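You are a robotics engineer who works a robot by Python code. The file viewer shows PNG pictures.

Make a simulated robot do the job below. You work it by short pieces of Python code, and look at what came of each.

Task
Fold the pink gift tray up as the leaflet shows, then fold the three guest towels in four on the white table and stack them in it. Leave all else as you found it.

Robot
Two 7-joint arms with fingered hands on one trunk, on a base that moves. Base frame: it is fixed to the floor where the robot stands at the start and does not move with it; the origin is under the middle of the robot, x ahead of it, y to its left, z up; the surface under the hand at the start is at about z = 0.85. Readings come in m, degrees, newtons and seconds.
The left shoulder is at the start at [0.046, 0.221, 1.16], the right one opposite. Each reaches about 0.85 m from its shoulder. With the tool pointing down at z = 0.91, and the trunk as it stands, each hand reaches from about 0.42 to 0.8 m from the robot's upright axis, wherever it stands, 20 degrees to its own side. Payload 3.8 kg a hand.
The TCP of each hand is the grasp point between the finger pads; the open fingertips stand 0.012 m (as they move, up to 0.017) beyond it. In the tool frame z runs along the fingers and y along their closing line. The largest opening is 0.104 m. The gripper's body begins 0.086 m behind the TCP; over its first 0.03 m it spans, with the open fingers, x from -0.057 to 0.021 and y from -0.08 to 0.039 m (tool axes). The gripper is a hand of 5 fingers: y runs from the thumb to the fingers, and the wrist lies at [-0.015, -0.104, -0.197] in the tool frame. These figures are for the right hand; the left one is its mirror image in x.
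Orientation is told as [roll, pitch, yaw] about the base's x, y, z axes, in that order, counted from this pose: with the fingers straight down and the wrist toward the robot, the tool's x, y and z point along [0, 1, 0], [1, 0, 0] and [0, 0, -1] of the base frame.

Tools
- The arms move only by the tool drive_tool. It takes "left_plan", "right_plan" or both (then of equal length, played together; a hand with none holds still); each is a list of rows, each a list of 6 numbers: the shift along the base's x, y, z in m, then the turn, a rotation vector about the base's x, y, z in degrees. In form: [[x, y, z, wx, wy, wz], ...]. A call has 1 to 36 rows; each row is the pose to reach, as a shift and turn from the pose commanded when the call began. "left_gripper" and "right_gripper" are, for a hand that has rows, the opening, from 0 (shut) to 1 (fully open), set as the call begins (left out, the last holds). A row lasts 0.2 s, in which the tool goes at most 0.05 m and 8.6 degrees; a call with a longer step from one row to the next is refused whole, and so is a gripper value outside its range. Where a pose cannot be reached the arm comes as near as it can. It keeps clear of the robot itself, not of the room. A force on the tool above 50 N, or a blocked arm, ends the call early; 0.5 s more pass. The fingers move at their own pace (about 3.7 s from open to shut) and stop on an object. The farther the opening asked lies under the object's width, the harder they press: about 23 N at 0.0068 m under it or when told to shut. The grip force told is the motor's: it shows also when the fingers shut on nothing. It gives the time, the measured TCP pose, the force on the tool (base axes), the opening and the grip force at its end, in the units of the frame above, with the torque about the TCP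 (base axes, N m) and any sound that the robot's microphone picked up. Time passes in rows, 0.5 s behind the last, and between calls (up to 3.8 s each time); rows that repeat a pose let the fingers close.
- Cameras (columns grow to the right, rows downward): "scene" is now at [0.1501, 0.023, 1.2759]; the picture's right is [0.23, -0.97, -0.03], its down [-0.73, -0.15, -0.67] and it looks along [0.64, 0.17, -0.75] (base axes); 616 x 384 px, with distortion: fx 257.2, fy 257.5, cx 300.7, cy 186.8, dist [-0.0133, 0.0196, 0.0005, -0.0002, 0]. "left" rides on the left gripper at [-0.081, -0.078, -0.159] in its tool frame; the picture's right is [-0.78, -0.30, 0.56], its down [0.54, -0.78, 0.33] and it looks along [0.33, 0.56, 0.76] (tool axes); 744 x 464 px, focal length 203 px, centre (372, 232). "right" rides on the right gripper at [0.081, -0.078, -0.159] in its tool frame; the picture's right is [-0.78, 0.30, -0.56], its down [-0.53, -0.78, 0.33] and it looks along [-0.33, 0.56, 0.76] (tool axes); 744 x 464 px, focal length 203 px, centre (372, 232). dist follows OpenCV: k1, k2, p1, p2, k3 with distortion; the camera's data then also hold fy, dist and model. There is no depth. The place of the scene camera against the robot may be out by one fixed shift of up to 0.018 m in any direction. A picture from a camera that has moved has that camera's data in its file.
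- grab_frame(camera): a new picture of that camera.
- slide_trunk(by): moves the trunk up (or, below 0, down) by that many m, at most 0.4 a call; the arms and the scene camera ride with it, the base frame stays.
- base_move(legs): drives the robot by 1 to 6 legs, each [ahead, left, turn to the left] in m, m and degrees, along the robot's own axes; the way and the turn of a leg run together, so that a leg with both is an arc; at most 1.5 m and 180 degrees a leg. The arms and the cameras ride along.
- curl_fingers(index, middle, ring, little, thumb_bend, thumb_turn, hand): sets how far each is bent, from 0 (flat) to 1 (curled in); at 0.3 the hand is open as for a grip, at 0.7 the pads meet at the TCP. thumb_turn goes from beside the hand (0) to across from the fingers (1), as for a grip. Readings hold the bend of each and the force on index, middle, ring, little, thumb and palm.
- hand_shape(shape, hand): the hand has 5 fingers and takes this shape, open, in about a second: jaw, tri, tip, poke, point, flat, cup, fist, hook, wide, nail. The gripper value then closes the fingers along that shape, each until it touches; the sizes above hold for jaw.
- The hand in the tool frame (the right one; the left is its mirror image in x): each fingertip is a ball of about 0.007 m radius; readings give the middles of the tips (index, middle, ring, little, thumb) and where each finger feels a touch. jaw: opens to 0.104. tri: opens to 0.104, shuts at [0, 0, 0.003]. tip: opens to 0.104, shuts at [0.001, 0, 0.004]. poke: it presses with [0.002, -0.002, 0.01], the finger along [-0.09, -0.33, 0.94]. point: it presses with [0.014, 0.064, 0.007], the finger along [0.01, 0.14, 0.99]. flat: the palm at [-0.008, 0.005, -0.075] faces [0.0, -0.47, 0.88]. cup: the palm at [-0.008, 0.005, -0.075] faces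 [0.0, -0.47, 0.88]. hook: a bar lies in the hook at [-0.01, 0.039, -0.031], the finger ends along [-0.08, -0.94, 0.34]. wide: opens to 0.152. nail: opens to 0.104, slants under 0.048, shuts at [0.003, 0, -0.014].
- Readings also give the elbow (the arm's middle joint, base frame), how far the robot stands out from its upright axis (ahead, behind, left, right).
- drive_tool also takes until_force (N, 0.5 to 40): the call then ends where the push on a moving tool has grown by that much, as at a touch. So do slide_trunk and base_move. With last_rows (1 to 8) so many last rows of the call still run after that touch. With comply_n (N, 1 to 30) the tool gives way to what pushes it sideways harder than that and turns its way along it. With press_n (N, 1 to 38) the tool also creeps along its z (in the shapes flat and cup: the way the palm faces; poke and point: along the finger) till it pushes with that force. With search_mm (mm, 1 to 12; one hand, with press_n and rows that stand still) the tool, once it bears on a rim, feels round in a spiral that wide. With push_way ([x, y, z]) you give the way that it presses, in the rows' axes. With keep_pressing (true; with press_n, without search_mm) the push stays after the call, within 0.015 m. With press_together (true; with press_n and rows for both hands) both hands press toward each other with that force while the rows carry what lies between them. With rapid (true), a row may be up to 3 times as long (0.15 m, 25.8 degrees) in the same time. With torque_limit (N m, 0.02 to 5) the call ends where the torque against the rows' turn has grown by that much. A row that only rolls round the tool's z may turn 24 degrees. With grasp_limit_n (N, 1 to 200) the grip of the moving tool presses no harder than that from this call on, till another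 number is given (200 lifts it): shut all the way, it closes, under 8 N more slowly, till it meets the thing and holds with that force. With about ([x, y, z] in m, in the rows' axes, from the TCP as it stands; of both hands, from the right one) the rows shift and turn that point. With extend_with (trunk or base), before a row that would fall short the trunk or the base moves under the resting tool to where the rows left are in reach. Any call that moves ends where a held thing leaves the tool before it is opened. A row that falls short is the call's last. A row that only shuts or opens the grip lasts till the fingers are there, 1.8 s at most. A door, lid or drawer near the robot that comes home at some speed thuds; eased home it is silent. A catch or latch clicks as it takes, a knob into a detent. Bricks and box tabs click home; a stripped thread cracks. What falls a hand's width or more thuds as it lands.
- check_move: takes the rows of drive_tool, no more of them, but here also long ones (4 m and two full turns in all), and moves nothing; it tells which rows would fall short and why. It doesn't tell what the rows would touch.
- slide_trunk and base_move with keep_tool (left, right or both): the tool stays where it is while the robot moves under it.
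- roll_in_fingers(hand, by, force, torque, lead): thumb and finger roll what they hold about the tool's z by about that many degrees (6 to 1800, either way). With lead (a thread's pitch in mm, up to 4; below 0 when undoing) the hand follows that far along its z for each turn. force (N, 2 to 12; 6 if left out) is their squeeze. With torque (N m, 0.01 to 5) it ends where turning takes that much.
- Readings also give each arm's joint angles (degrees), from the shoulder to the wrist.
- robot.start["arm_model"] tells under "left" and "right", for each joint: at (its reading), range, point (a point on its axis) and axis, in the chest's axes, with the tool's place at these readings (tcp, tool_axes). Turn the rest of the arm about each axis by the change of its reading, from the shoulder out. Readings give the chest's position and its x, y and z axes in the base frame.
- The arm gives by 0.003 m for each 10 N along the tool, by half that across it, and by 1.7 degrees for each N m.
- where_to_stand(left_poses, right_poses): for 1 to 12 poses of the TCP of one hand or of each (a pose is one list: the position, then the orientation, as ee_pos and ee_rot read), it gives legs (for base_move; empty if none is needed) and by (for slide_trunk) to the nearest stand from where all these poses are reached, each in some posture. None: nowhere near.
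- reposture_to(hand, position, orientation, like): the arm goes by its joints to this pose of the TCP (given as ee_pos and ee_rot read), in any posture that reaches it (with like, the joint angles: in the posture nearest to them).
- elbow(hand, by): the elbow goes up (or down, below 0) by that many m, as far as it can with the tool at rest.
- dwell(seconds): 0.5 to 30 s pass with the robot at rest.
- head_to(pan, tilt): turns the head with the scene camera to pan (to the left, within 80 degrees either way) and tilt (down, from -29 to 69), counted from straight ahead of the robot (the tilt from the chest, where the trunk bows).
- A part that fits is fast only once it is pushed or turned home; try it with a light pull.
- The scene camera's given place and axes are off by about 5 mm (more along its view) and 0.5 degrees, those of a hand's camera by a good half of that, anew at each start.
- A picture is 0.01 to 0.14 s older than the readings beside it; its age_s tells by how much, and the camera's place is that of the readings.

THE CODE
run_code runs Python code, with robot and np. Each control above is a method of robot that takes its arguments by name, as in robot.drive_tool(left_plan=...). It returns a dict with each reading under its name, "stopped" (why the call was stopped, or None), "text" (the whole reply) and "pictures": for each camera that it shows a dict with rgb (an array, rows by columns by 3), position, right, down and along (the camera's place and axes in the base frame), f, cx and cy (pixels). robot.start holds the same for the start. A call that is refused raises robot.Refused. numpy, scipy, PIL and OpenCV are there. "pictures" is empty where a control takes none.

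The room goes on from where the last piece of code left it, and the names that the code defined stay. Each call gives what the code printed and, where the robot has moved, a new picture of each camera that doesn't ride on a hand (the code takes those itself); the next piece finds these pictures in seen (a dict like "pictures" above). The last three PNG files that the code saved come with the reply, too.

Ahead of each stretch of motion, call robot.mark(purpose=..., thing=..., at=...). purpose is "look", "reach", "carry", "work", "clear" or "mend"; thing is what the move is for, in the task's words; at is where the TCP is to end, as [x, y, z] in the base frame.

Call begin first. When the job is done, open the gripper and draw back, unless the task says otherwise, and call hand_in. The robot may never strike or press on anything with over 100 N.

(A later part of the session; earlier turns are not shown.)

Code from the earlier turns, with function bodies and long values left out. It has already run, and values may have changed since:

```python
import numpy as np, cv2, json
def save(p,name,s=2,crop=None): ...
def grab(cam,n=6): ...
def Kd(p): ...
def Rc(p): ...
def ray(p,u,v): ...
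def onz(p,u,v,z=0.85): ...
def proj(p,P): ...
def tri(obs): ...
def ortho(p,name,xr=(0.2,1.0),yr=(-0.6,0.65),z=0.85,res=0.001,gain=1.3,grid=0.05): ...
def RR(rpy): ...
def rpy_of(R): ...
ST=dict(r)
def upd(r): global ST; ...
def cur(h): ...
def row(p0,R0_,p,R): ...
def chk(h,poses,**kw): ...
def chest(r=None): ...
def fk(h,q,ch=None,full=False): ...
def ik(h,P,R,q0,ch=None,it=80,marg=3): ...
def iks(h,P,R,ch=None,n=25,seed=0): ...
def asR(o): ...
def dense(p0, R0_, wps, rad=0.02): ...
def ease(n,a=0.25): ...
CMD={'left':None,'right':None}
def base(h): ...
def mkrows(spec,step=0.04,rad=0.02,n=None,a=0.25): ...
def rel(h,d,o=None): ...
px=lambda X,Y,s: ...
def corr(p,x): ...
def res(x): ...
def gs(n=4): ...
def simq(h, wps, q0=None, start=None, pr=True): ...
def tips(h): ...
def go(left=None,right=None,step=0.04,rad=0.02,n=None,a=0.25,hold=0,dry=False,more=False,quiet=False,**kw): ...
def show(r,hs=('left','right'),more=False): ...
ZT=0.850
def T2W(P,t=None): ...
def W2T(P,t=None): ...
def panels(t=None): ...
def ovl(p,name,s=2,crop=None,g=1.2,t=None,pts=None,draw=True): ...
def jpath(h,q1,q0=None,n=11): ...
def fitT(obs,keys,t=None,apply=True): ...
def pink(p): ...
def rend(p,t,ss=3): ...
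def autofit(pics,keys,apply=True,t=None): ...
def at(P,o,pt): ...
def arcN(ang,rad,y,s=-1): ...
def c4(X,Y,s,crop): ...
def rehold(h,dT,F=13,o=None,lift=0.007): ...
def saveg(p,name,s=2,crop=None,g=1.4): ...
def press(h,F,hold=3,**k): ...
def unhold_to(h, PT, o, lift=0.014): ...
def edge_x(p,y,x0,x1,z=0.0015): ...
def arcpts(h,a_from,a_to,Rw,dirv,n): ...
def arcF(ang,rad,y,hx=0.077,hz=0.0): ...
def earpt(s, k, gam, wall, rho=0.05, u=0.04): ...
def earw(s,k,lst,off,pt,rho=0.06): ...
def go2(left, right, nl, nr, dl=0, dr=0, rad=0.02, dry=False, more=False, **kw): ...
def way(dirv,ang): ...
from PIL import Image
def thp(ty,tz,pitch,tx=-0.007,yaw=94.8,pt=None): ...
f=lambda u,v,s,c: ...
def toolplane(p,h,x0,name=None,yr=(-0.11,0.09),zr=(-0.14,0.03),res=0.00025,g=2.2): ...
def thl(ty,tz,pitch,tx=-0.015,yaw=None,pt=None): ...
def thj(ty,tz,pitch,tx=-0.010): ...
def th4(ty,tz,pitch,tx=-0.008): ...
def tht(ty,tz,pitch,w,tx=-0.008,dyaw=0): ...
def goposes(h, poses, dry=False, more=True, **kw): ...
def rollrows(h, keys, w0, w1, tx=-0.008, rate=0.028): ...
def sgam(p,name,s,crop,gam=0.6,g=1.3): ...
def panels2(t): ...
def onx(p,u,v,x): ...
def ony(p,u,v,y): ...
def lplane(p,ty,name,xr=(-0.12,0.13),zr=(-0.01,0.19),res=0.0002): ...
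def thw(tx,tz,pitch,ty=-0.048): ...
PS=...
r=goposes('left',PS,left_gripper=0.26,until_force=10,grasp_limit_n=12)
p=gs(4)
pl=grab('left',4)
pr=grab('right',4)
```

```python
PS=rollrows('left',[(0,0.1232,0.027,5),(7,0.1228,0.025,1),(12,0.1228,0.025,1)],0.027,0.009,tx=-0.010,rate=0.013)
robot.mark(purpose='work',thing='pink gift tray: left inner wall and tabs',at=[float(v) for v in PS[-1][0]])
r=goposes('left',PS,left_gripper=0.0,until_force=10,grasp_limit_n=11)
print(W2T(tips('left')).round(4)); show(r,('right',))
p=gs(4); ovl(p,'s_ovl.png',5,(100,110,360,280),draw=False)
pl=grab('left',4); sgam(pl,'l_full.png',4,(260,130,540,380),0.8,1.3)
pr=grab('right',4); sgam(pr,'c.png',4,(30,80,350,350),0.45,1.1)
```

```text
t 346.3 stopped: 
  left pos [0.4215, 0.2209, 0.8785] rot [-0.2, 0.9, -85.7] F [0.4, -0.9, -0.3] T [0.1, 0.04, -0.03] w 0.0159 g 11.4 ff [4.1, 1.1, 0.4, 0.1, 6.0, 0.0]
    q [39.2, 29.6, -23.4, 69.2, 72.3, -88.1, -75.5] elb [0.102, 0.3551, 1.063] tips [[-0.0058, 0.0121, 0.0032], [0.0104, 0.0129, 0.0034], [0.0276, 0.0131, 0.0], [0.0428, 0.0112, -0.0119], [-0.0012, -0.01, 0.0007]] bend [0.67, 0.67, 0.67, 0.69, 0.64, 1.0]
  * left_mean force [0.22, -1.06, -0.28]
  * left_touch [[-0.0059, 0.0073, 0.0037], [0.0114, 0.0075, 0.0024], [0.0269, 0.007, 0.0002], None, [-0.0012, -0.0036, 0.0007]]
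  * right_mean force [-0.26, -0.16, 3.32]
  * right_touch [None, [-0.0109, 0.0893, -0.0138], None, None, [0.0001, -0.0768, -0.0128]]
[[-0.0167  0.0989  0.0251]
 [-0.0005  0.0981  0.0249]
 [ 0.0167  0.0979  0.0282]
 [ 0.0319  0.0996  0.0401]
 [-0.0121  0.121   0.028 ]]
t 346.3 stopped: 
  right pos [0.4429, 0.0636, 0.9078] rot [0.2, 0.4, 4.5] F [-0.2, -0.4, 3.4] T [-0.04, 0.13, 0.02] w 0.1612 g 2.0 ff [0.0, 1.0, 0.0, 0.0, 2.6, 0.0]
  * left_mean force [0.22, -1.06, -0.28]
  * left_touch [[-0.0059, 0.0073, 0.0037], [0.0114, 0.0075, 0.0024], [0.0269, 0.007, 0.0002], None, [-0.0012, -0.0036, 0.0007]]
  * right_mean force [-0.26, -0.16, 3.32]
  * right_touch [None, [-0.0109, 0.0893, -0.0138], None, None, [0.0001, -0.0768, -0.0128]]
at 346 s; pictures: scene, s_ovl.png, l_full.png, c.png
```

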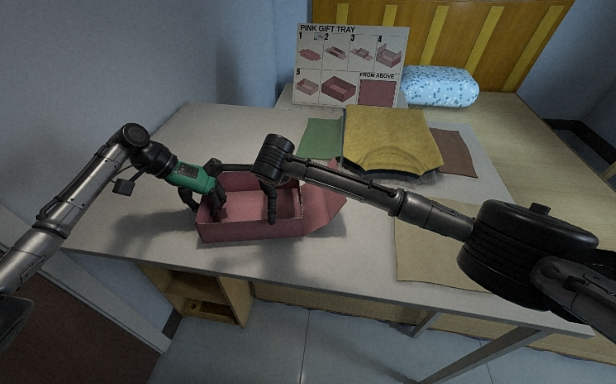

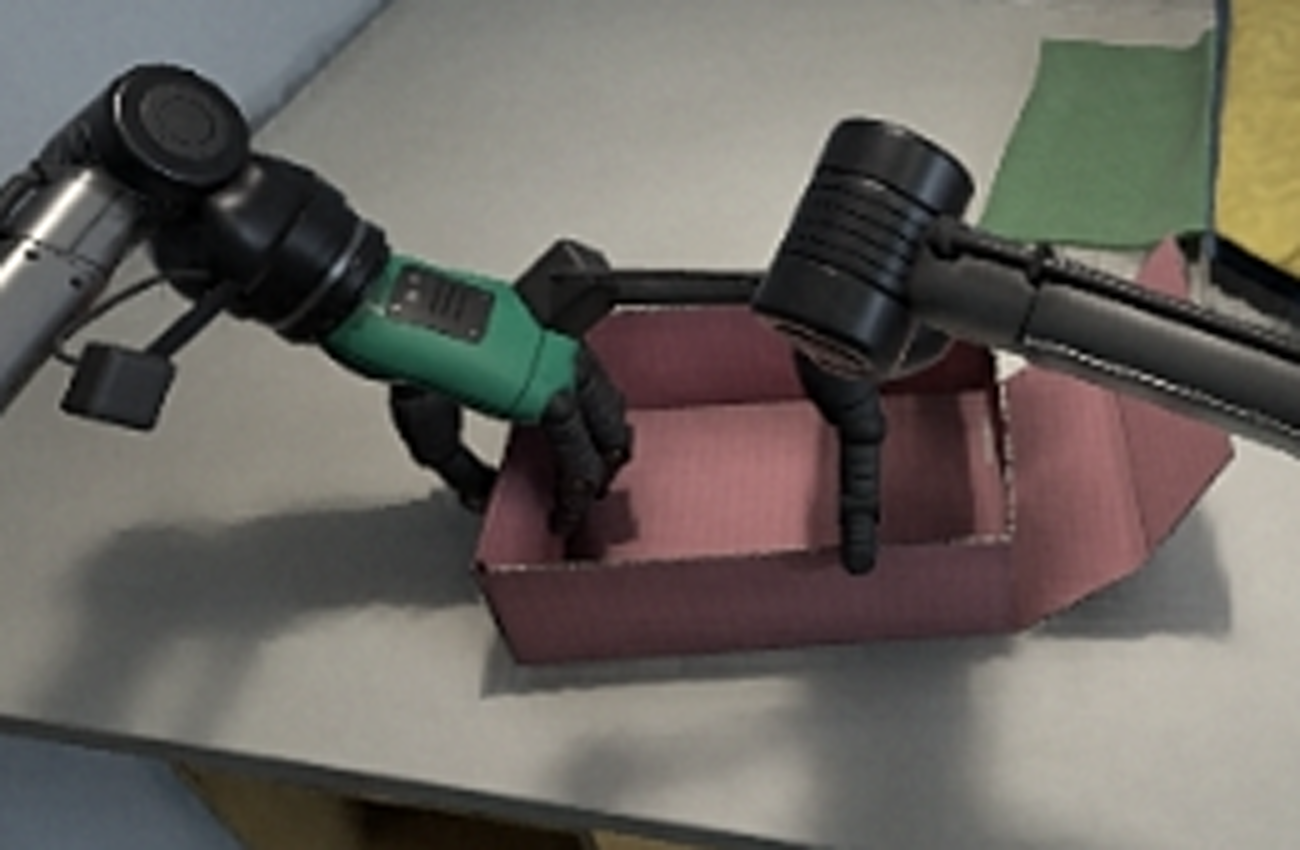

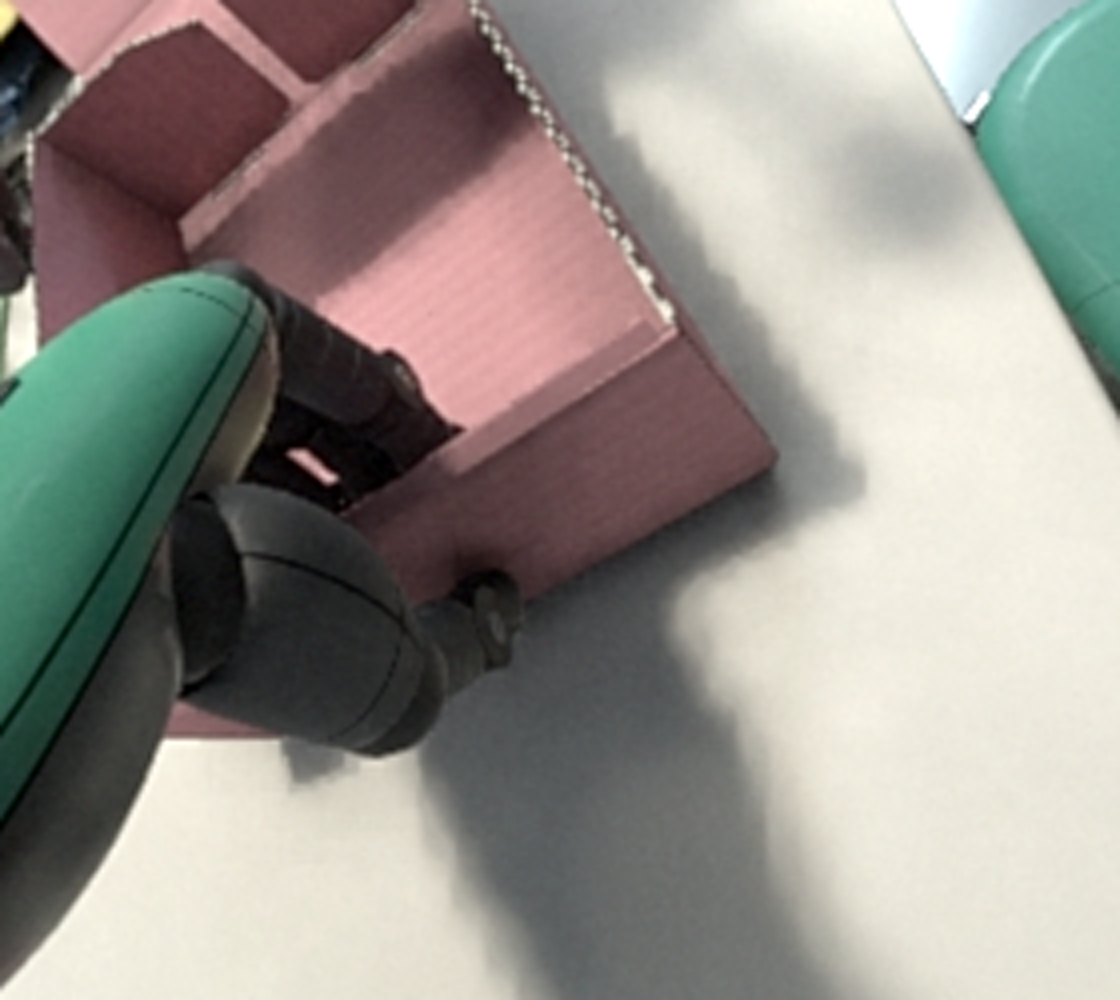

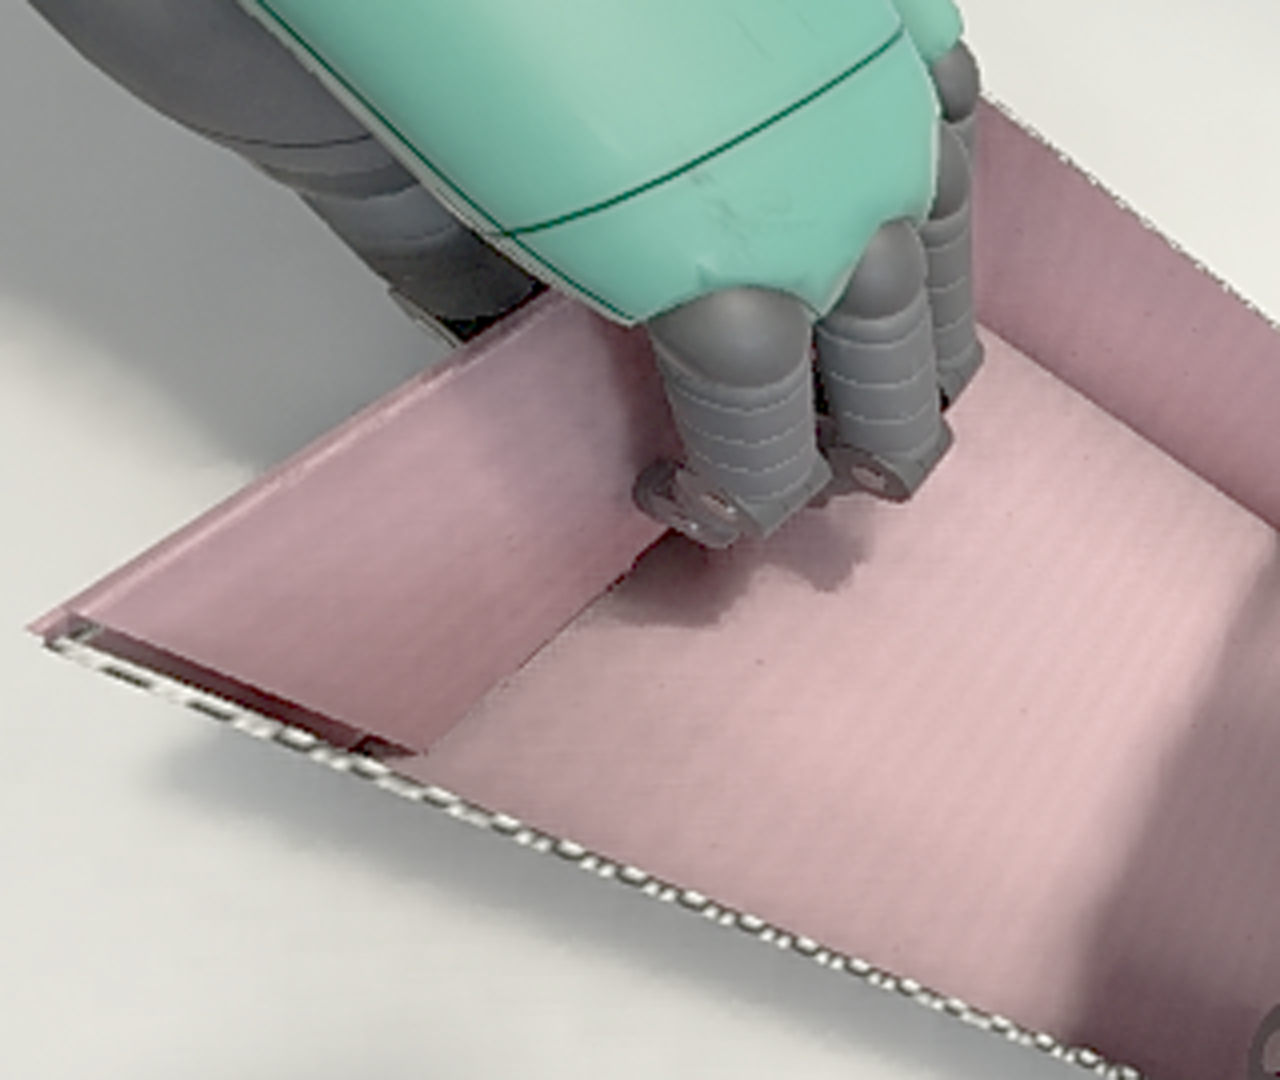

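```python
pr=grab('right'); ps=gs(); pl=grab('left')
sgam(pr,'a.png',3,(30,80,350,350),0.7,1.2)
ovl(ps,'b.png',5,(100,110,360,280),draw=False)
sgam(pl,'c.png',1.5,(0,0,744,464),0.7,1.2)
show(ST,more=True)
```

```text
t 346.3 stopped: 
  left pos [0.4215, 0.2209, 0.8785] rot [-0.2, 0.9, -85.7] F [0.4, -0.9, -0.3] T [0.1, 0.04, -0.03] w 0.0159 g 11.4 ff [4.1, 1.1, 0.4, 0.1, 6.0, 0.0]
    q [39.2, 29.6, -23.4, 69.2, 72.3, -88.1, -75.5] elb [0.102, 0.3551, 1.063] tips [[-0.0058, 0.0121, 0.0032], [0.0104, 0.0129, 0.0034], [0.0276, 0.0131, 0.0], [0.0428, 0.0112, -0.0119], [-0.0012, -0.01, 0.0007]] bend [0.67, 0.67, 0.67, 0.69, 0.64, 1.0]
  right pos [0.4429, 0.0636, 0.9078] rot [0.2, 0.4, 4.5] F [-0.2, -0.4, 3.4] T [-0.04, 0.13, 0.02] w 0.1612 g 2.0 ff [0.0, 1.0, 0.0, 0.0, 2.6, 0.0]
    q [60.4, 10.2, -74.1, 79.8, 25.0, -74.6, 63.5] elb [0.1759, -0.245, 1.106] tips [[0.0102, 0.0912, -0.0204], [-0.0108, 0.097, -0.0107], [-0.0317, 0.097, -0.0246], [-0.0457, 0.0775, -0.0381], [-0.0003, -0.0839, -0.0164]] bend [0.05, 0.07, 0.0, 0.0, 0.0, 1.0]
  * left_mean force [0.22, -1.06, -0.28]
  * left_touch [[-0.0059, 0.0073, 0.0037], [0.0114, 0.0075, 0.0024], [0.0269, 0.007, 0.0002], None, [-0.0012, -0.0036, 0.0007]]
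  * right_mean force [-0.26, -0.16, 3.32]
  * right_touch [None, [-0.0109, 0.0893, -0.0138], None, None, [0.0001, -0.0768, -0.0128]]
at 346 s; pictures: a.png, b.png, c.png
```

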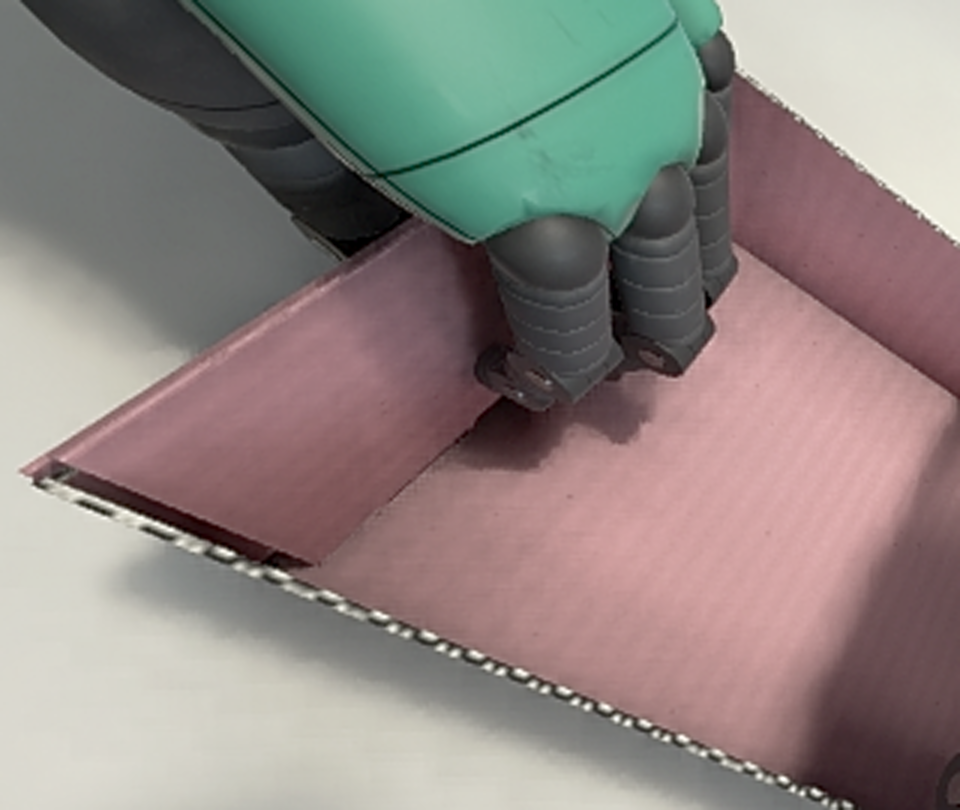

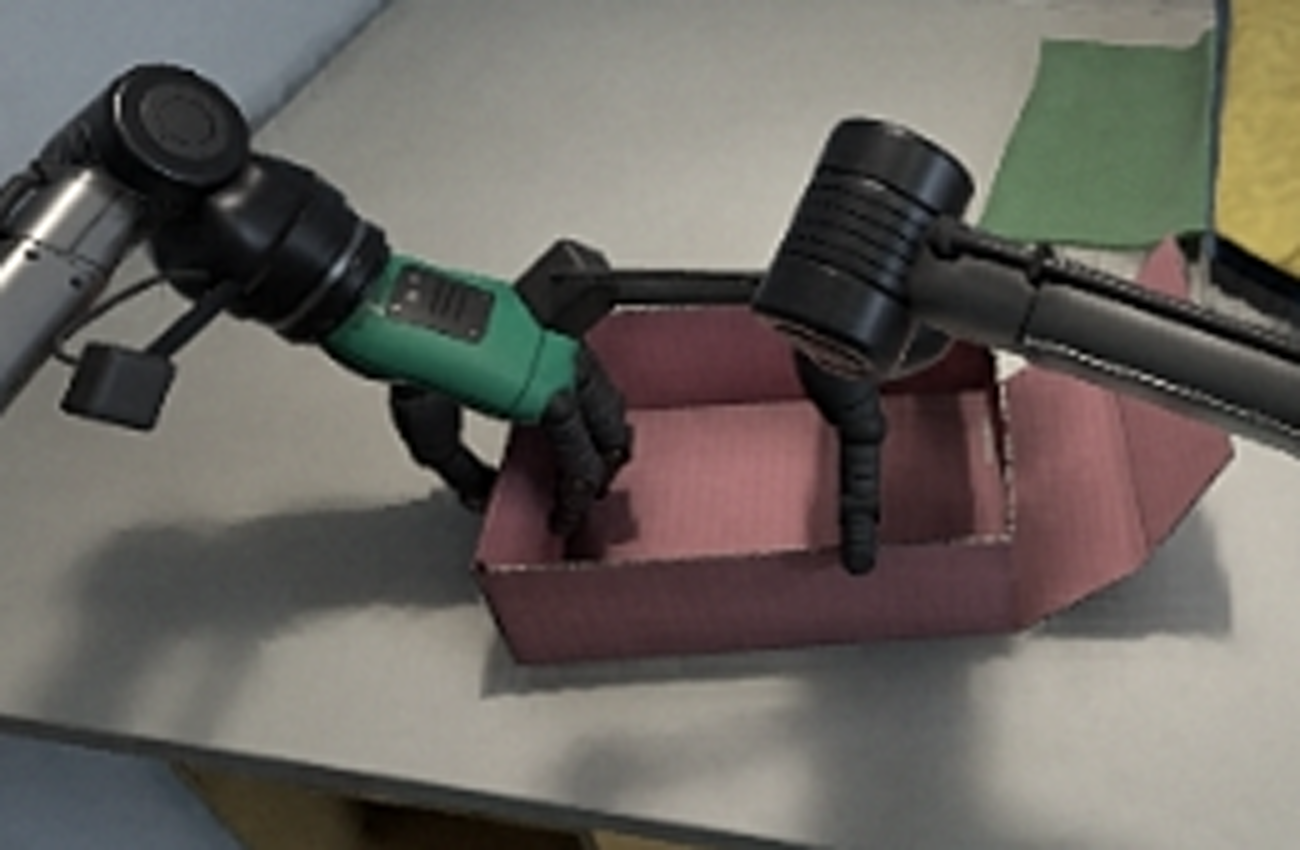

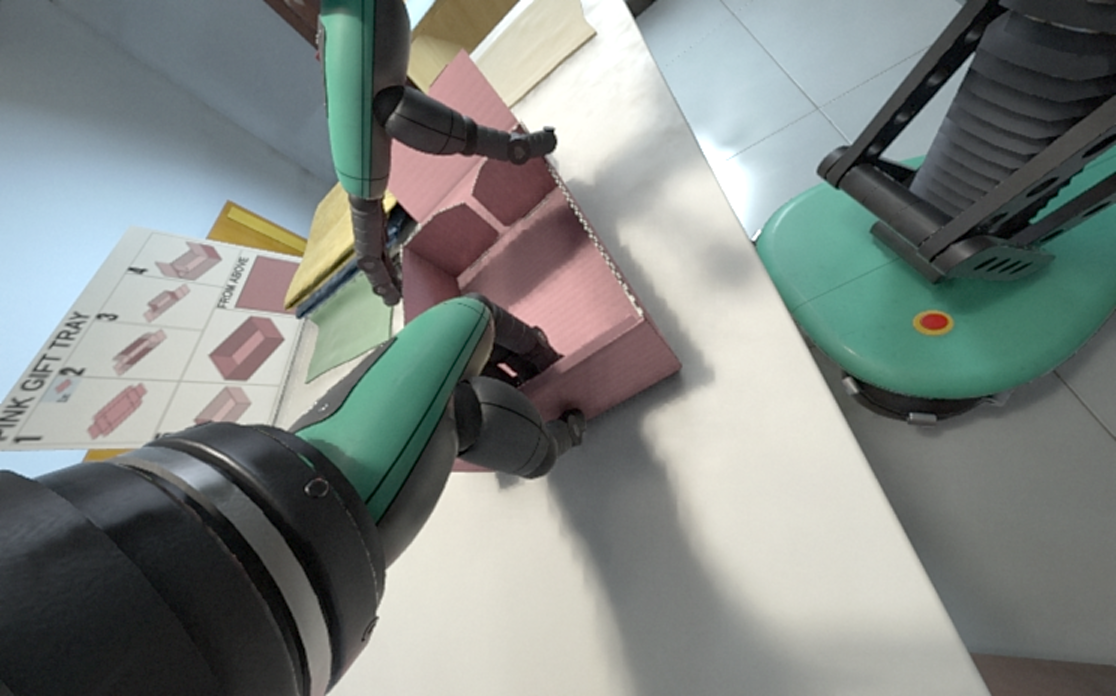

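```python
sgam(pr,'a0.png',8,(110,190,230,290),0.7,1.2)
robot.mark(purpose='work',thing='pink gift tray: press the left inner wall out against the ears',at=[0.4215,0.2209,0.8785])
r=go(left=[rel('left',[0,0,0])],n=1,hold=4,left_gripper=0.0,grasp_limit_n=18,more=True)
print(r['text'][-600:])
pr=grab('right'); sgam(pr,'a.png',8,(110,190,230,290),0.7,1.2)
```

```text
t 347.5 stopped: 
  left pos [0.4215, 0.2215, 0.8785] rot [-0.2, 1.0, -85.8] F [0.6, 1.7, -0.3] T [0.1, 0.08, -0.07] w 0.0099 g 18.1 ff [6.9, 2.4, 0.7, 0.3, 12.8, 0.0]
    q [39.2, 29.6, -23.4, 69.1, 72.2, -88.1, -75.6] elb [0.102, 0.3551, 1.063] tips [[-0.0053, 0.0084, 0.0031], [0.0108, 0.0105, 0.0013], [0.027, 0.01, -0.0003], [0.043, 0.0106, -0.0115], [-0.0007, -0.0071, 0.0009]] bend [0.7, 0.7, 0.69, 0.7, 0.67, 1.0]
  * left_mean force [0.55, 1.21, -0.33]
  * left_touch [[-0.0061, 0.0039, 0.0043], [0.0111, 0.004, 0.0013], [0.027, 0.0043, -0.0001], [0.0427, 0.0039, -0.0123], [-0.0012, -0.0021, 0.0006]]
  * right_mean force [-0.31, -1.1, 3.61]
  * right_touch [None, [-0.0121, 0.0889, -0.014], None, None, [-0.0011, -0.0766, -0.013]]
097, -0.0246], [-0.0457, 0.0775, -0.0381], [-0.0003, -0.0839, -0.0164]]
right_touch: [-, [-0.0121, 0.0889, -0.014], -, -, [-0.0011, -0.0766, -0.013]]
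right_joint angles: [60.4, 10.2, -74.1, 79.8, 25.1, -74.6, 63.4]
right_elbow: [0.176, -0.246, 1.1069]
left joints allow a turn about the tool's z of: [60.0, -250.0]
trunk travel left (down, up): [-0.328, 0.128]
robot x, y, heading: [-0.0996, 0.0011, 0.4]
stands out: [0.65, 0.36, 0.43, 0.31]
chest position: [-0.1153, 0.0003, 1.2568]
chest axes: [[0.999, -0.0025, -0.0451], [0.0025, 1.0, -0.0002], [0.0451, 0.0001, 0.999]]
head pan, tilt: [0.0, 42.0]
at 348 s; pictures: scene, a0.png, a.png
```

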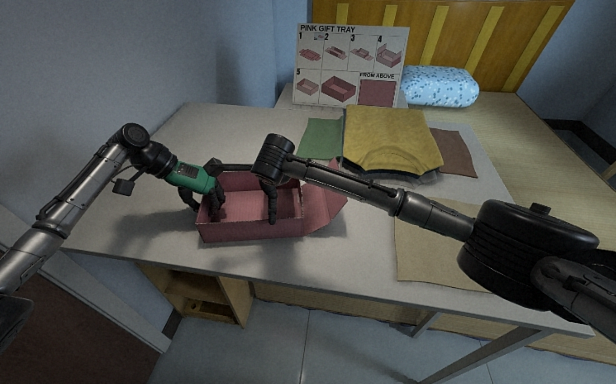

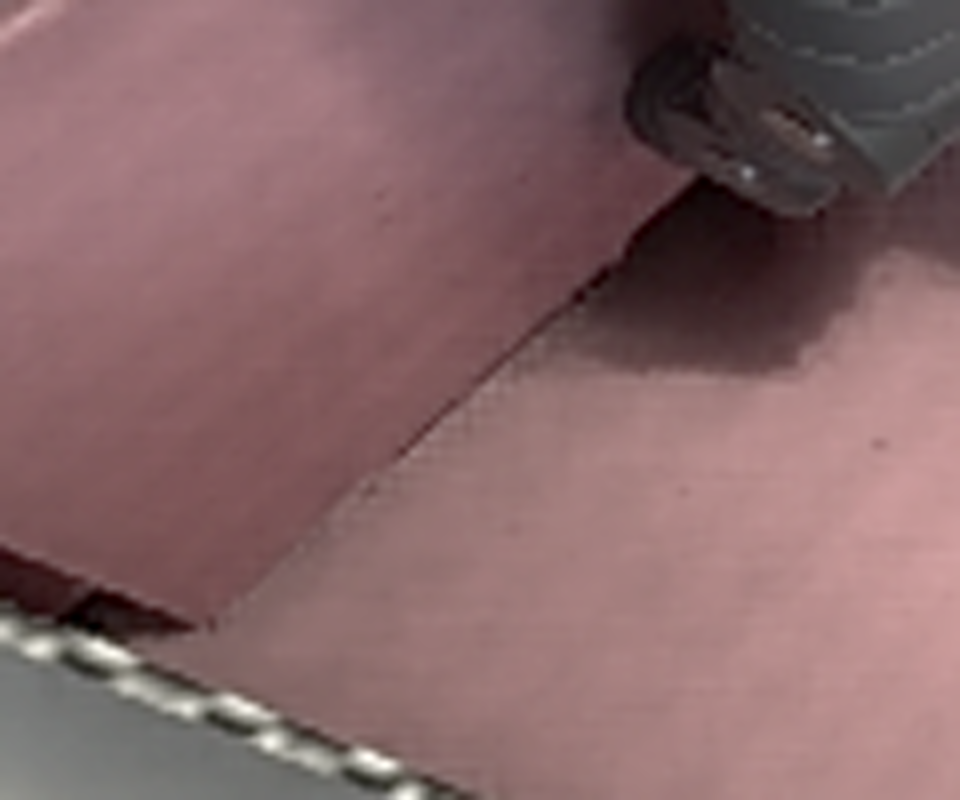

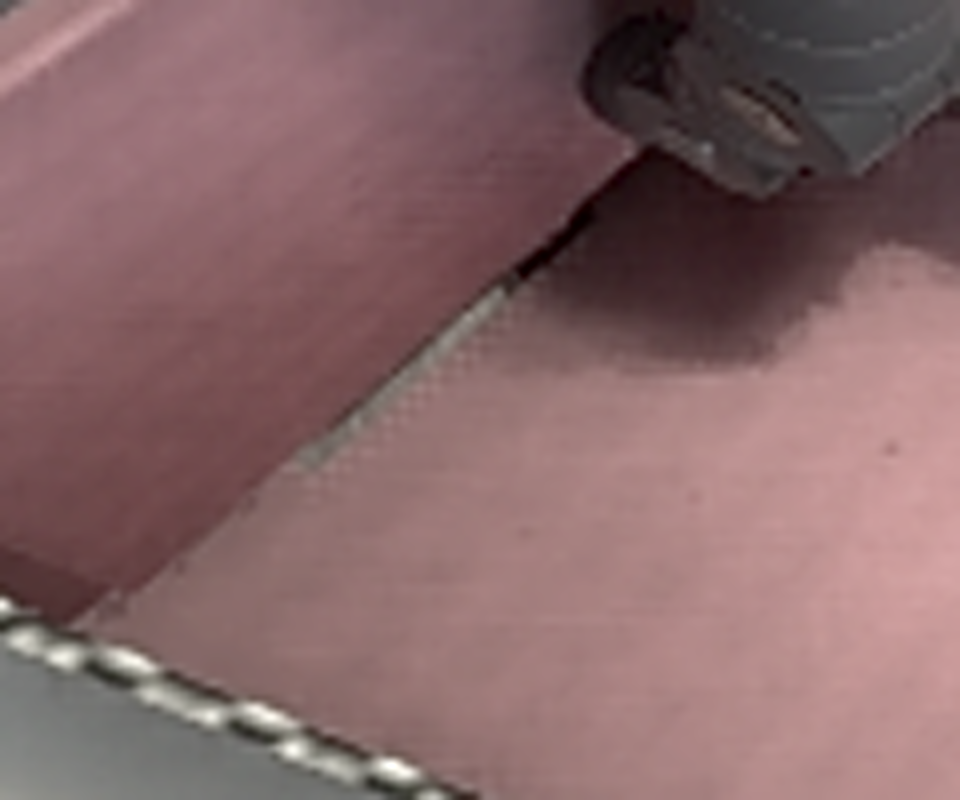

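```python
print(r['text'][:1500])
print([k for k in r if k not in ('text','pictures')])
sgam(pr,'a.png',3,(30,80,350,350),0.7,1.2)
pl=grab('left'); sgam(pl,'c.png',5,(280,170,480,330),0.7,1.2)
```

```text
t: 347.5
left_ee_pos: [0.4215, 0.2215, 0.8785]
left_ee_rot: [-0.2, 1.0, -85.8]
left_contact_force: [0.6, 1.7, -0.3]
left_mean force: [0.55, 1.21, -0.33]
left_torque: [0.1, 0.08, -0.07]
left_gripper_width: 0.0099
left_grasp_force: 18.1
left_shape: jaw
left_bend: [0.7, 0.7, 0.69, 0.7, 0.67, 1.0]
left_finger forces: [6.9, 2.4, 0.7, 0.3, 12.8, 0.0]
left_fingertips: [[-0.0053, 0.0084, 0.0031], [0.0108, 0.0105, 0.0013], [0.027, 0.01, -0.0003], [0.043, 0.0106, -0.0115], [-0.0007, -0.0071, 0.0009]]
left_touch: [[-0.0061, 0.0039, 0.0043], [0.0111, 0.004, 0.0013], [0.027, 0.0043, -0.0001], [0.0427, 0.0039, -0.0123], [-0.0012, -0.0021, 0.0006]]
left_joint angles: [39.2, 29.6, -23.4, 69.1, 72.2, -88.1, -75.6]
left_elbow: [0.102, 0.3551, 1.063]
right_ee_pos: [0.443, 0.0633, 0.9077]
right_ee_rot: [0.2, 0.4, 4.5]
right_contact_force: [-0.1, -1.3, 3.4]
right_mean force: [-0.31, -1.1, 3.61]
right_torque: [-0.02, 0.18, 0.05]
right_gripper_width: 0.1612
right_grasp_force: 1.5
right_shape: fingers
right_bend: [0.05, 0.07, 0.0, 0.0, 0.0, 1.0]
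right_finger forces: [0.1, 1.0, 0.1, 0.1, 3.0, 0.1]
right_fingertips: [[0.0102, 0.0912, -0.0204], [-0.0122, 0.0974, -0.0104], [-0.0317, 0.097, -0.0246], [-0.0457, 0.0775, -0.0381], [-0.0003, -0.0839, -0.0164]]
right_touch: [-, [-0.0121, 0.0889, -0.014], -, -, [-0.0011, -0.0766, -0.013]]
right_joint angles: [60.4, 10.2, -74.1, 79.8, 25.1, -74.6, 63.4]
right_elbow: [0.176, -0.246, 1.1069]
left joints allow a turn about the tool's z of: [60.0, -250.0]
trunk tra
['stopped', 't', 'left_ee_pos', 'left_ee_rot', 'left_contact_force', 'left_mean force', 'left_torque', 'left_gripper_width', 'left_grasp_force', 'left_shape', 'left_bend', 'left_finger forces', 'left_fingertips', 'left_touch', 'left_joint angles', 'left_elbow', 'right_ee_pos', 'right_ee_rot', 'right_contact_force', 'right_mean force', 'right_torque', 'right_gripper_width', 'right_grasp_force', 'right_shape', 'right_bend', 'right_finger forces', 'right_fingertips', 'right_touch', 'right_joint angles', 'right_elbow', "left joints allow a turn about the tool's z of", 'trunk travel left (down, up)', 'robot x, y, heading', 'stands out', 'chest position', 'chest axes', 'head pan, tilt']
at 348 s; pictures: a.png, c.png
```

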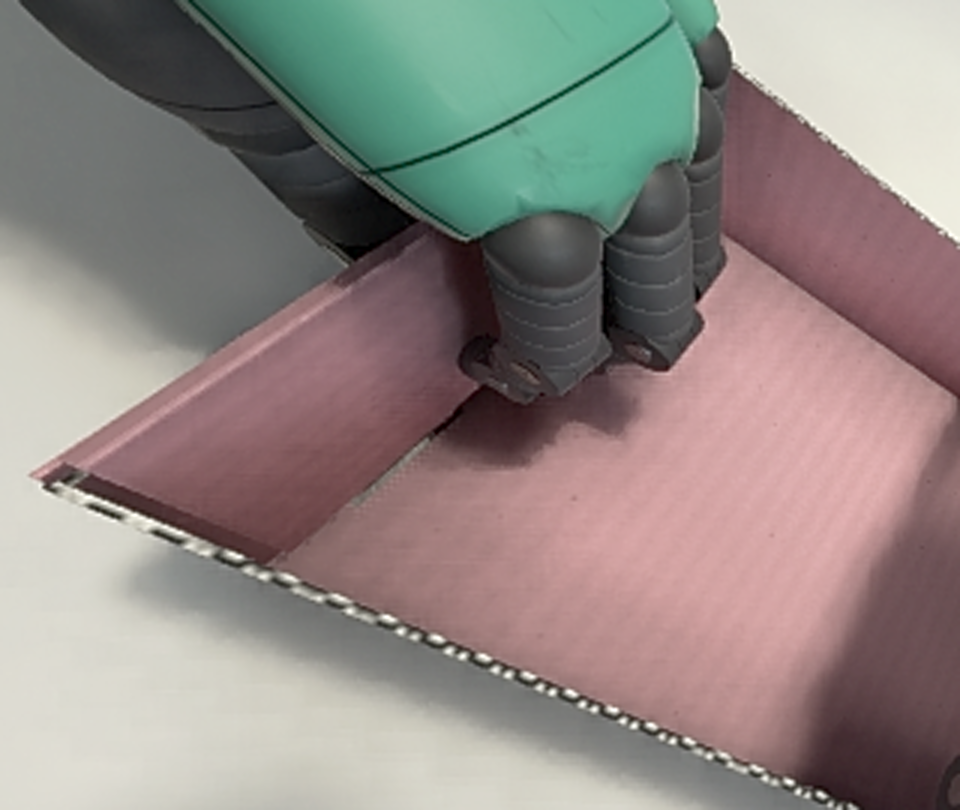

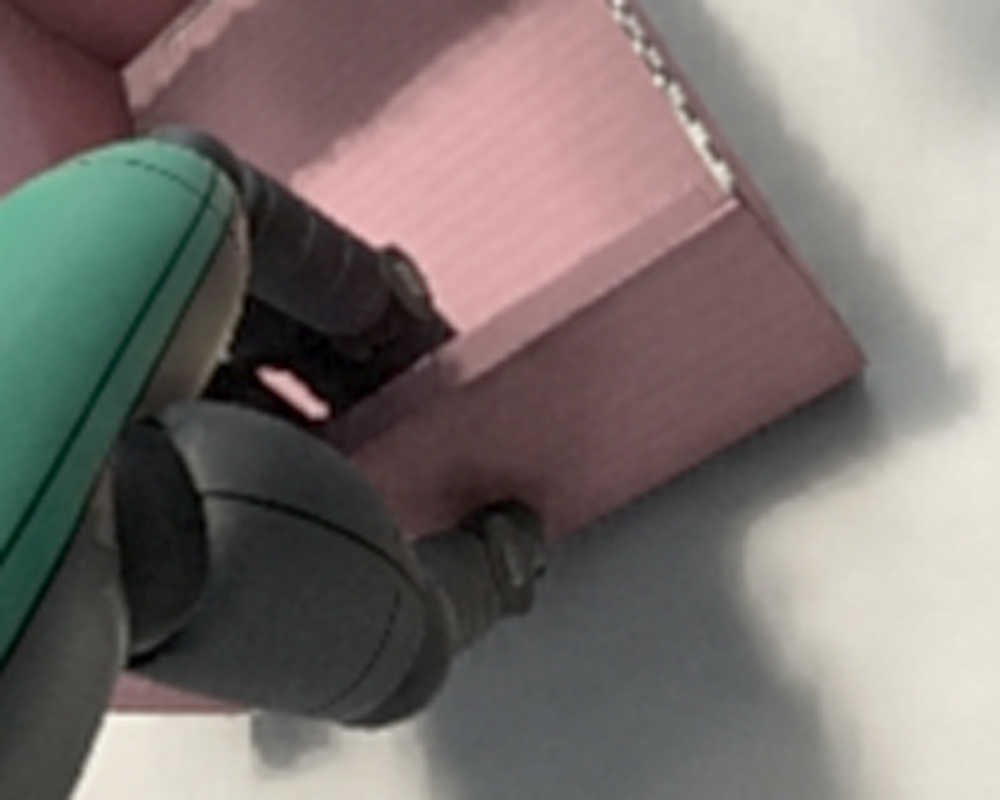

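```python
robot.mark(purpose='work',thing='pink gift tray: press the left end wall down till the tabs click',at=[0.4215,0.2215,0.874])
r=go(left=[rel('left',[0,0,0])],n=1,hold=5,press_n=10,push_way=[0,0,-1],more=True)
pr=grab('right'); sgam(pr,'a.png',3,(30,80,350,350),0.7,1.2); sgam(pr,'a0.png',8,(110,190,230,290),0.7,1.2)
```

```text
t 348.9 stopped: 
  left pos [0.422, 0.2207, 0.8765] rot [0.1, 0.8, -85.8] F [-2.3, 2.9, 10.2] T [0.07, 0.04, -0.05] w 0.0096 g 18.5 ff [8.3, 2.8, 0.8, 0.2, 15.6, 0.1]
    q [39.2, 29.4, -23.4, 68.6, 72.2, -87.7, -76.2] elb [0.1029, 0.354, 1.0629] tips [[-0.0058, 0.0078, 0.0021], [0.0117, 0.0082, 0.0019], [0.0267, 0.0087, -0.0006], [0.0432, 0.0091, -0.0117], [-0.0006, -0.0078, 0.0012]] bend [0.7, 0.7, 0.69, 0.7, 0.67, 1.0]
  * left_mean force [-1.55, 2.6, 7.97]
  * left_touch [[-0.0063, 0.0034, 0.0027], [0.0105, 0.0038, 0.0023], [0.0273, 0.0042, -0.0006], None, [-0.0012, -0.0023, 0.0006]]
  * right_mean force [1.16, -1.01, 2.56]
  * right_touch [None, [-0.0119, 0.0897, -0.0137], None, None, [-0.0008, -0.0761, -0.0136]]
at 349 s; pictures: scene, a.png, a0.png
```

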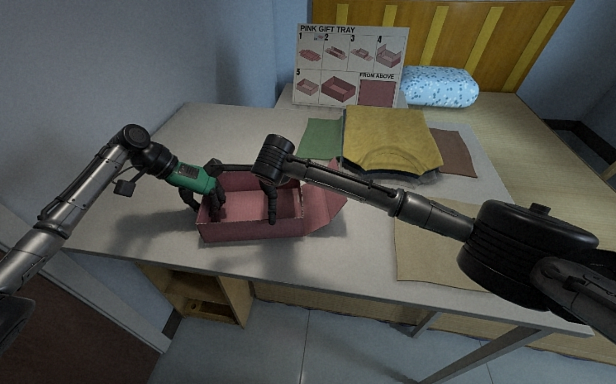

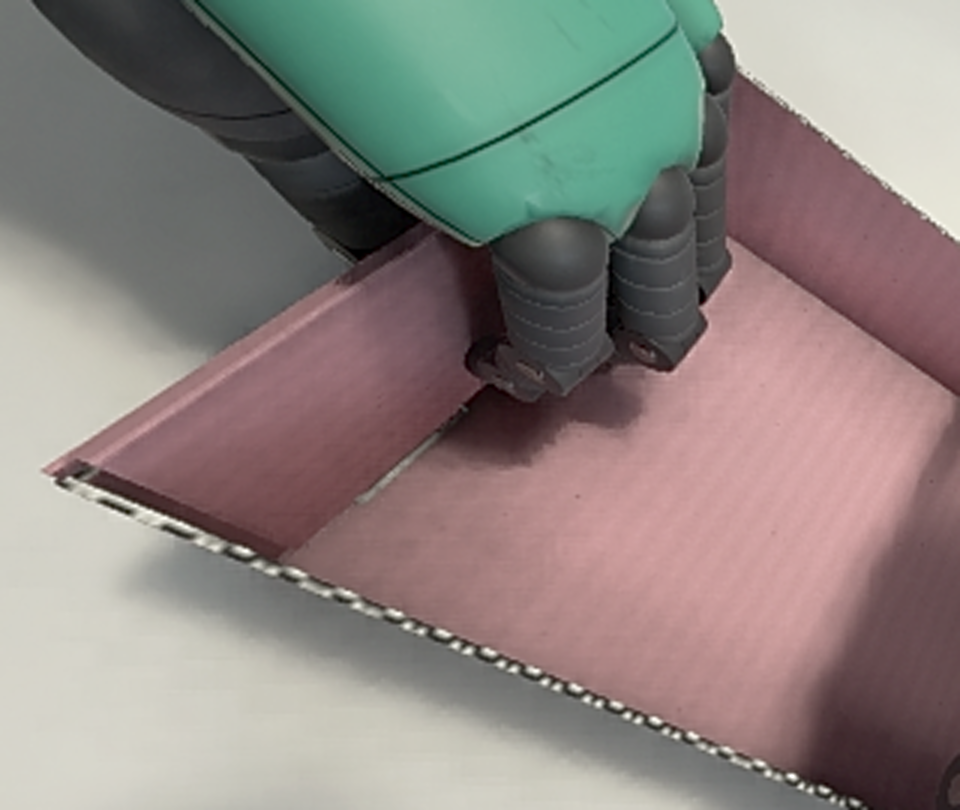

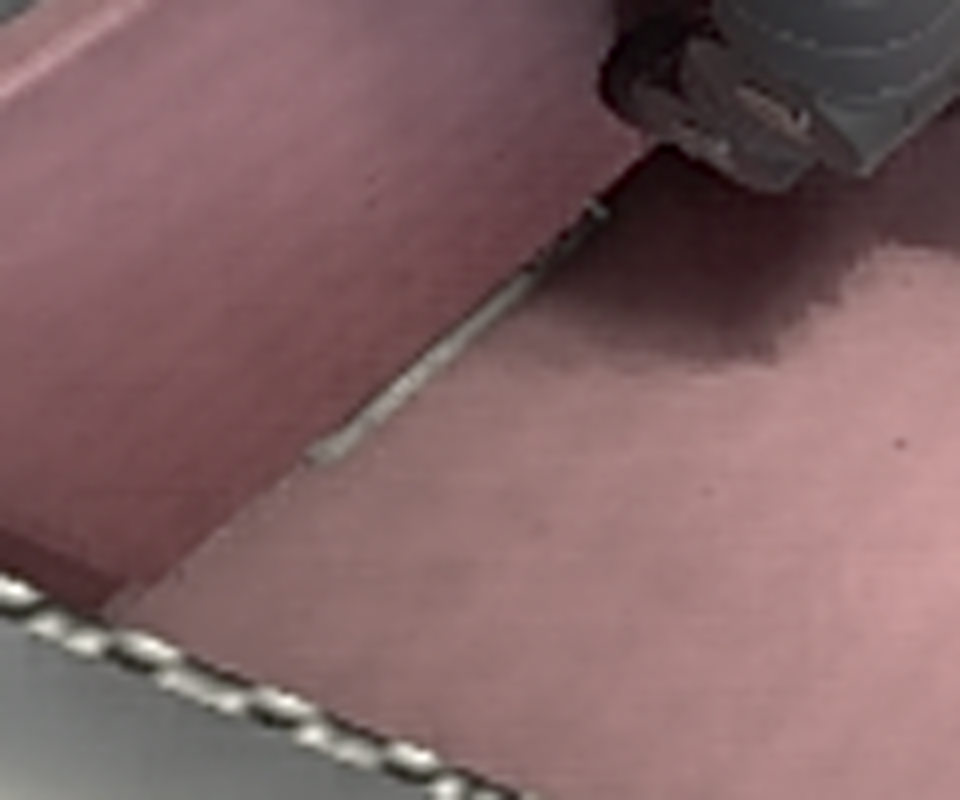

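```python
def enh(p,name,s,crop,lo=None,hi=None,ch=None):
    im=p['rgb'][crop[1]:crop[3],crop[0]:crop[2]].astype(float)
    if ch is not None: im=im[...,ch]
    lo=np.percentile(im,1) if lo is None else lo; hi=np.percentile(im,99) if hi is None else hi
    im=np.clip((im-lo)/(hi-lo)*255,0,255).astype(np.uint8)
    Image.fromarray(cv2.resize(im,None,fx=s,fy=s,interpolation=cv2.INTER_CUBIC)).save(name)
pr=grab('right',16)
enh(pr,'a0.png',12,(115,200,205,275),20,120)
enh(pr,'a.png',10,(35,170,135,275))
pl=grab('left',12); enh(pl,'c.png',10,(350,190,460,270))
for uv in [(110+310/8,190+460/8),(110+600/8,190+205/8),(110+335/8,190+465/8),(110+100/8,190+610/8)]:
    print(W2T(onz(pr,*uv,ZT+0.002)).round(4))
```

```text
[-0.0548  0.1066  0.002 ]
[-0.0215  0.1062  0.002 ]
[-0.0543  0.1049  0.002 ]
[-0.0724  0.1088  0.002 ]
at 349 s; pictures: a0.png, a.png, c.png
```

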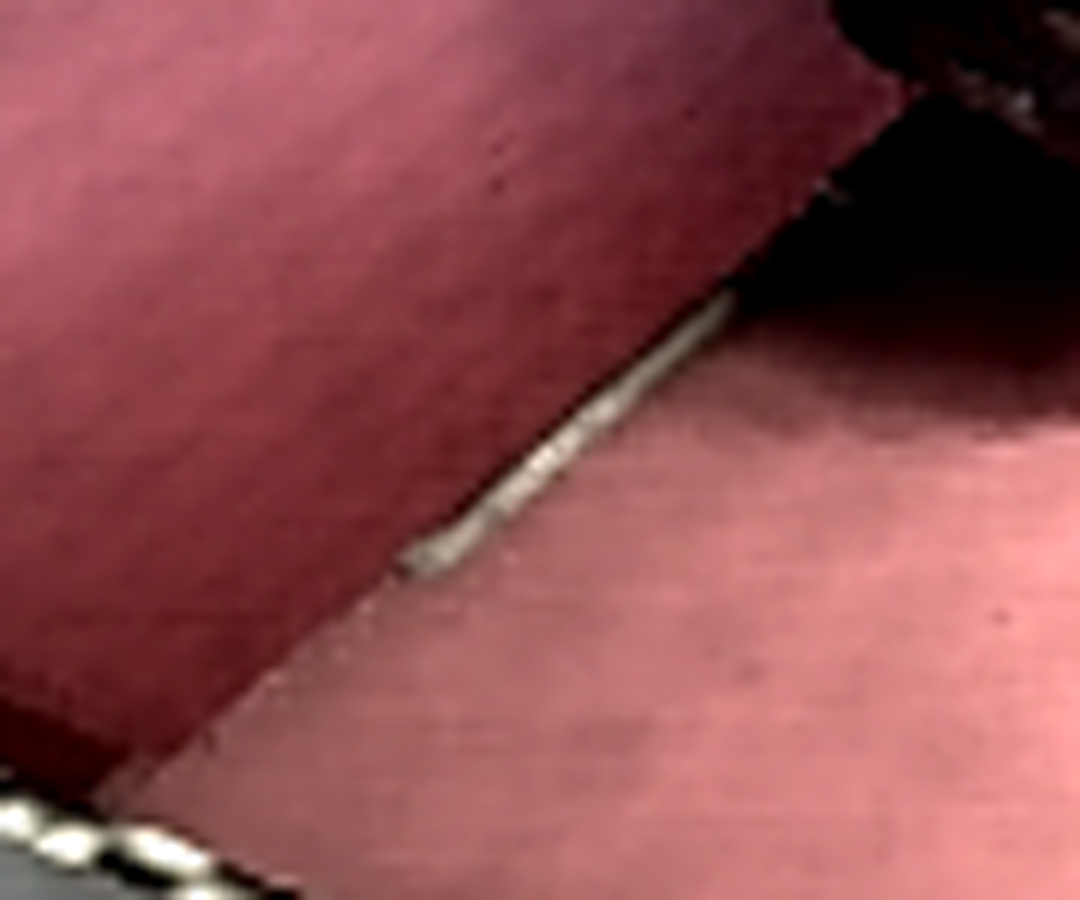

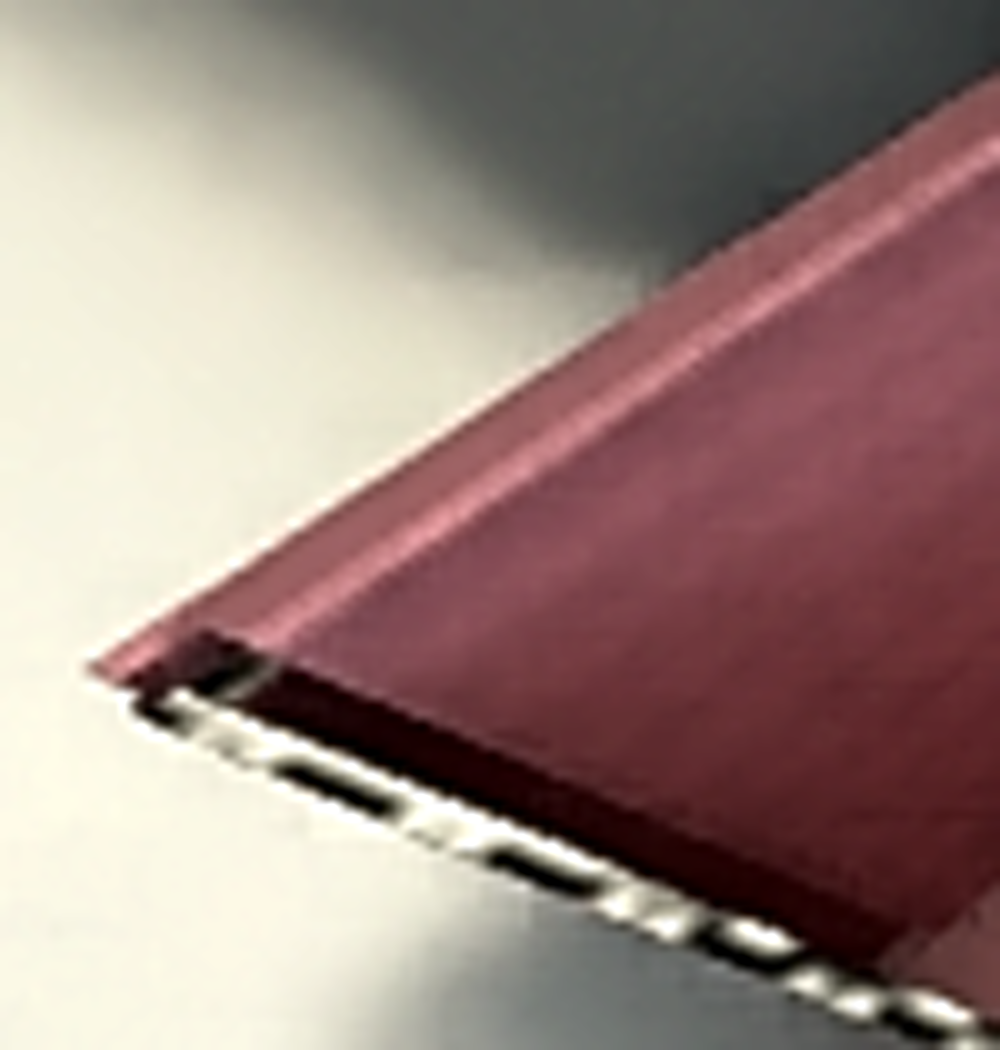

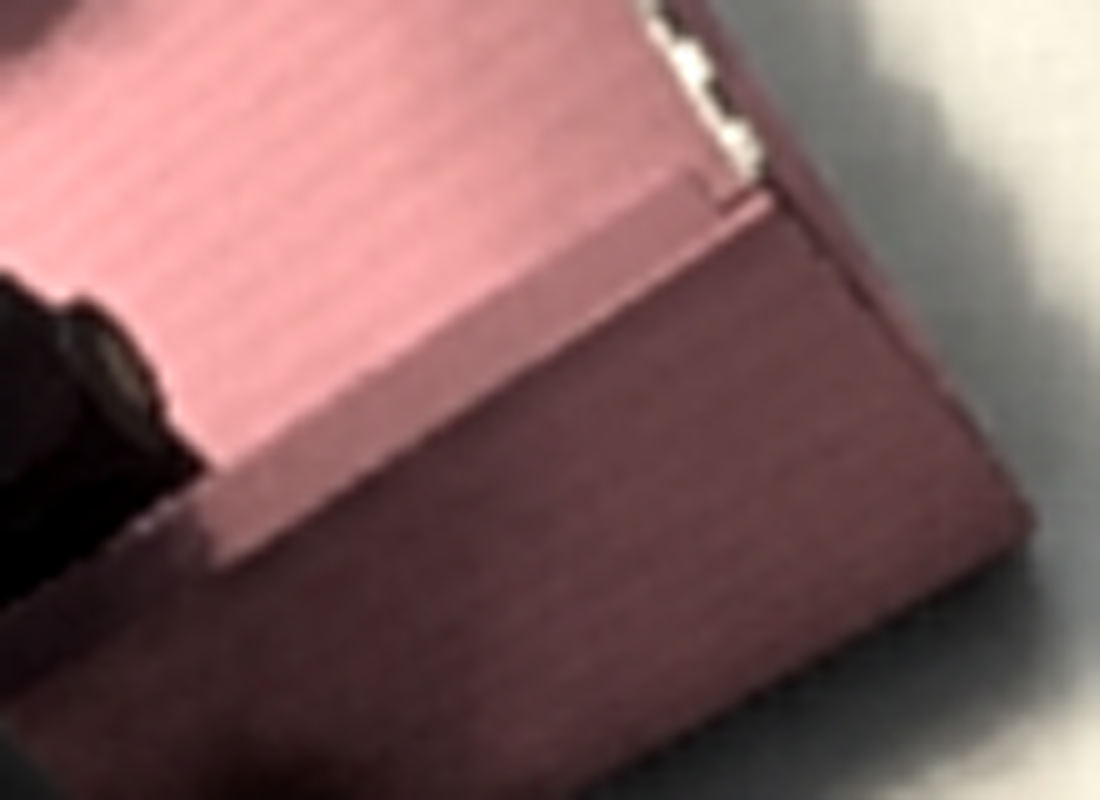

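```python
def onTx(p,u,v,x):
    o=W2T(p['position']); d=W2T(np.array(p['position'])+ray(p,u,v))-o
    return o+d*(x-o[0])/d[0]
for nm,p,pts in (('R',pr,[(35+8.8,170+67),(35+12.5,170+68.2),(35+20.5,170+63),(35+24.5,170+64),(35+90,170+93)]),('L',pl,[(427,210),(422.2,211),(419.5,206.8)])):
    print(nm,W2T(p['position']).round(3))
    for u,v in pts: print('  ',onTx(p,u-0.45,v-0.45,-0.074).round(4),onTx(p,u-0.45,v-0.45,-0.078).round(4))
```

```text
R [-0.08   0.032  0.217]
   [-0.074   0.1434  0.0147] [-0.078   0.0633  0.1604]
   [-0.074   0.1392  0.0196] [-0.078   0.0621  0.1617]
   [-0.074   0.0946  0.1018] [-0.078   0.0496  0.1848]
   [-0.074   0.0917  0.1055] [-0.078   0.0487  0.1858]
   [-0.074   0.0766  0.0938] [-0.078   0.0445  0.1825]
L [-0.092  0.188  0.187]
   [-0.074   0.0399 -0.0492] [-0.078   0.0734  0.0044]
   [-0.074   0.0749  0.0103] [-0.078   0.1005  0.0503]
   [-0.074   0.0697  0.0115] [-0.078   0.0965  0.0513]
at 349 s; pictures: none, as the robot has not moved
```

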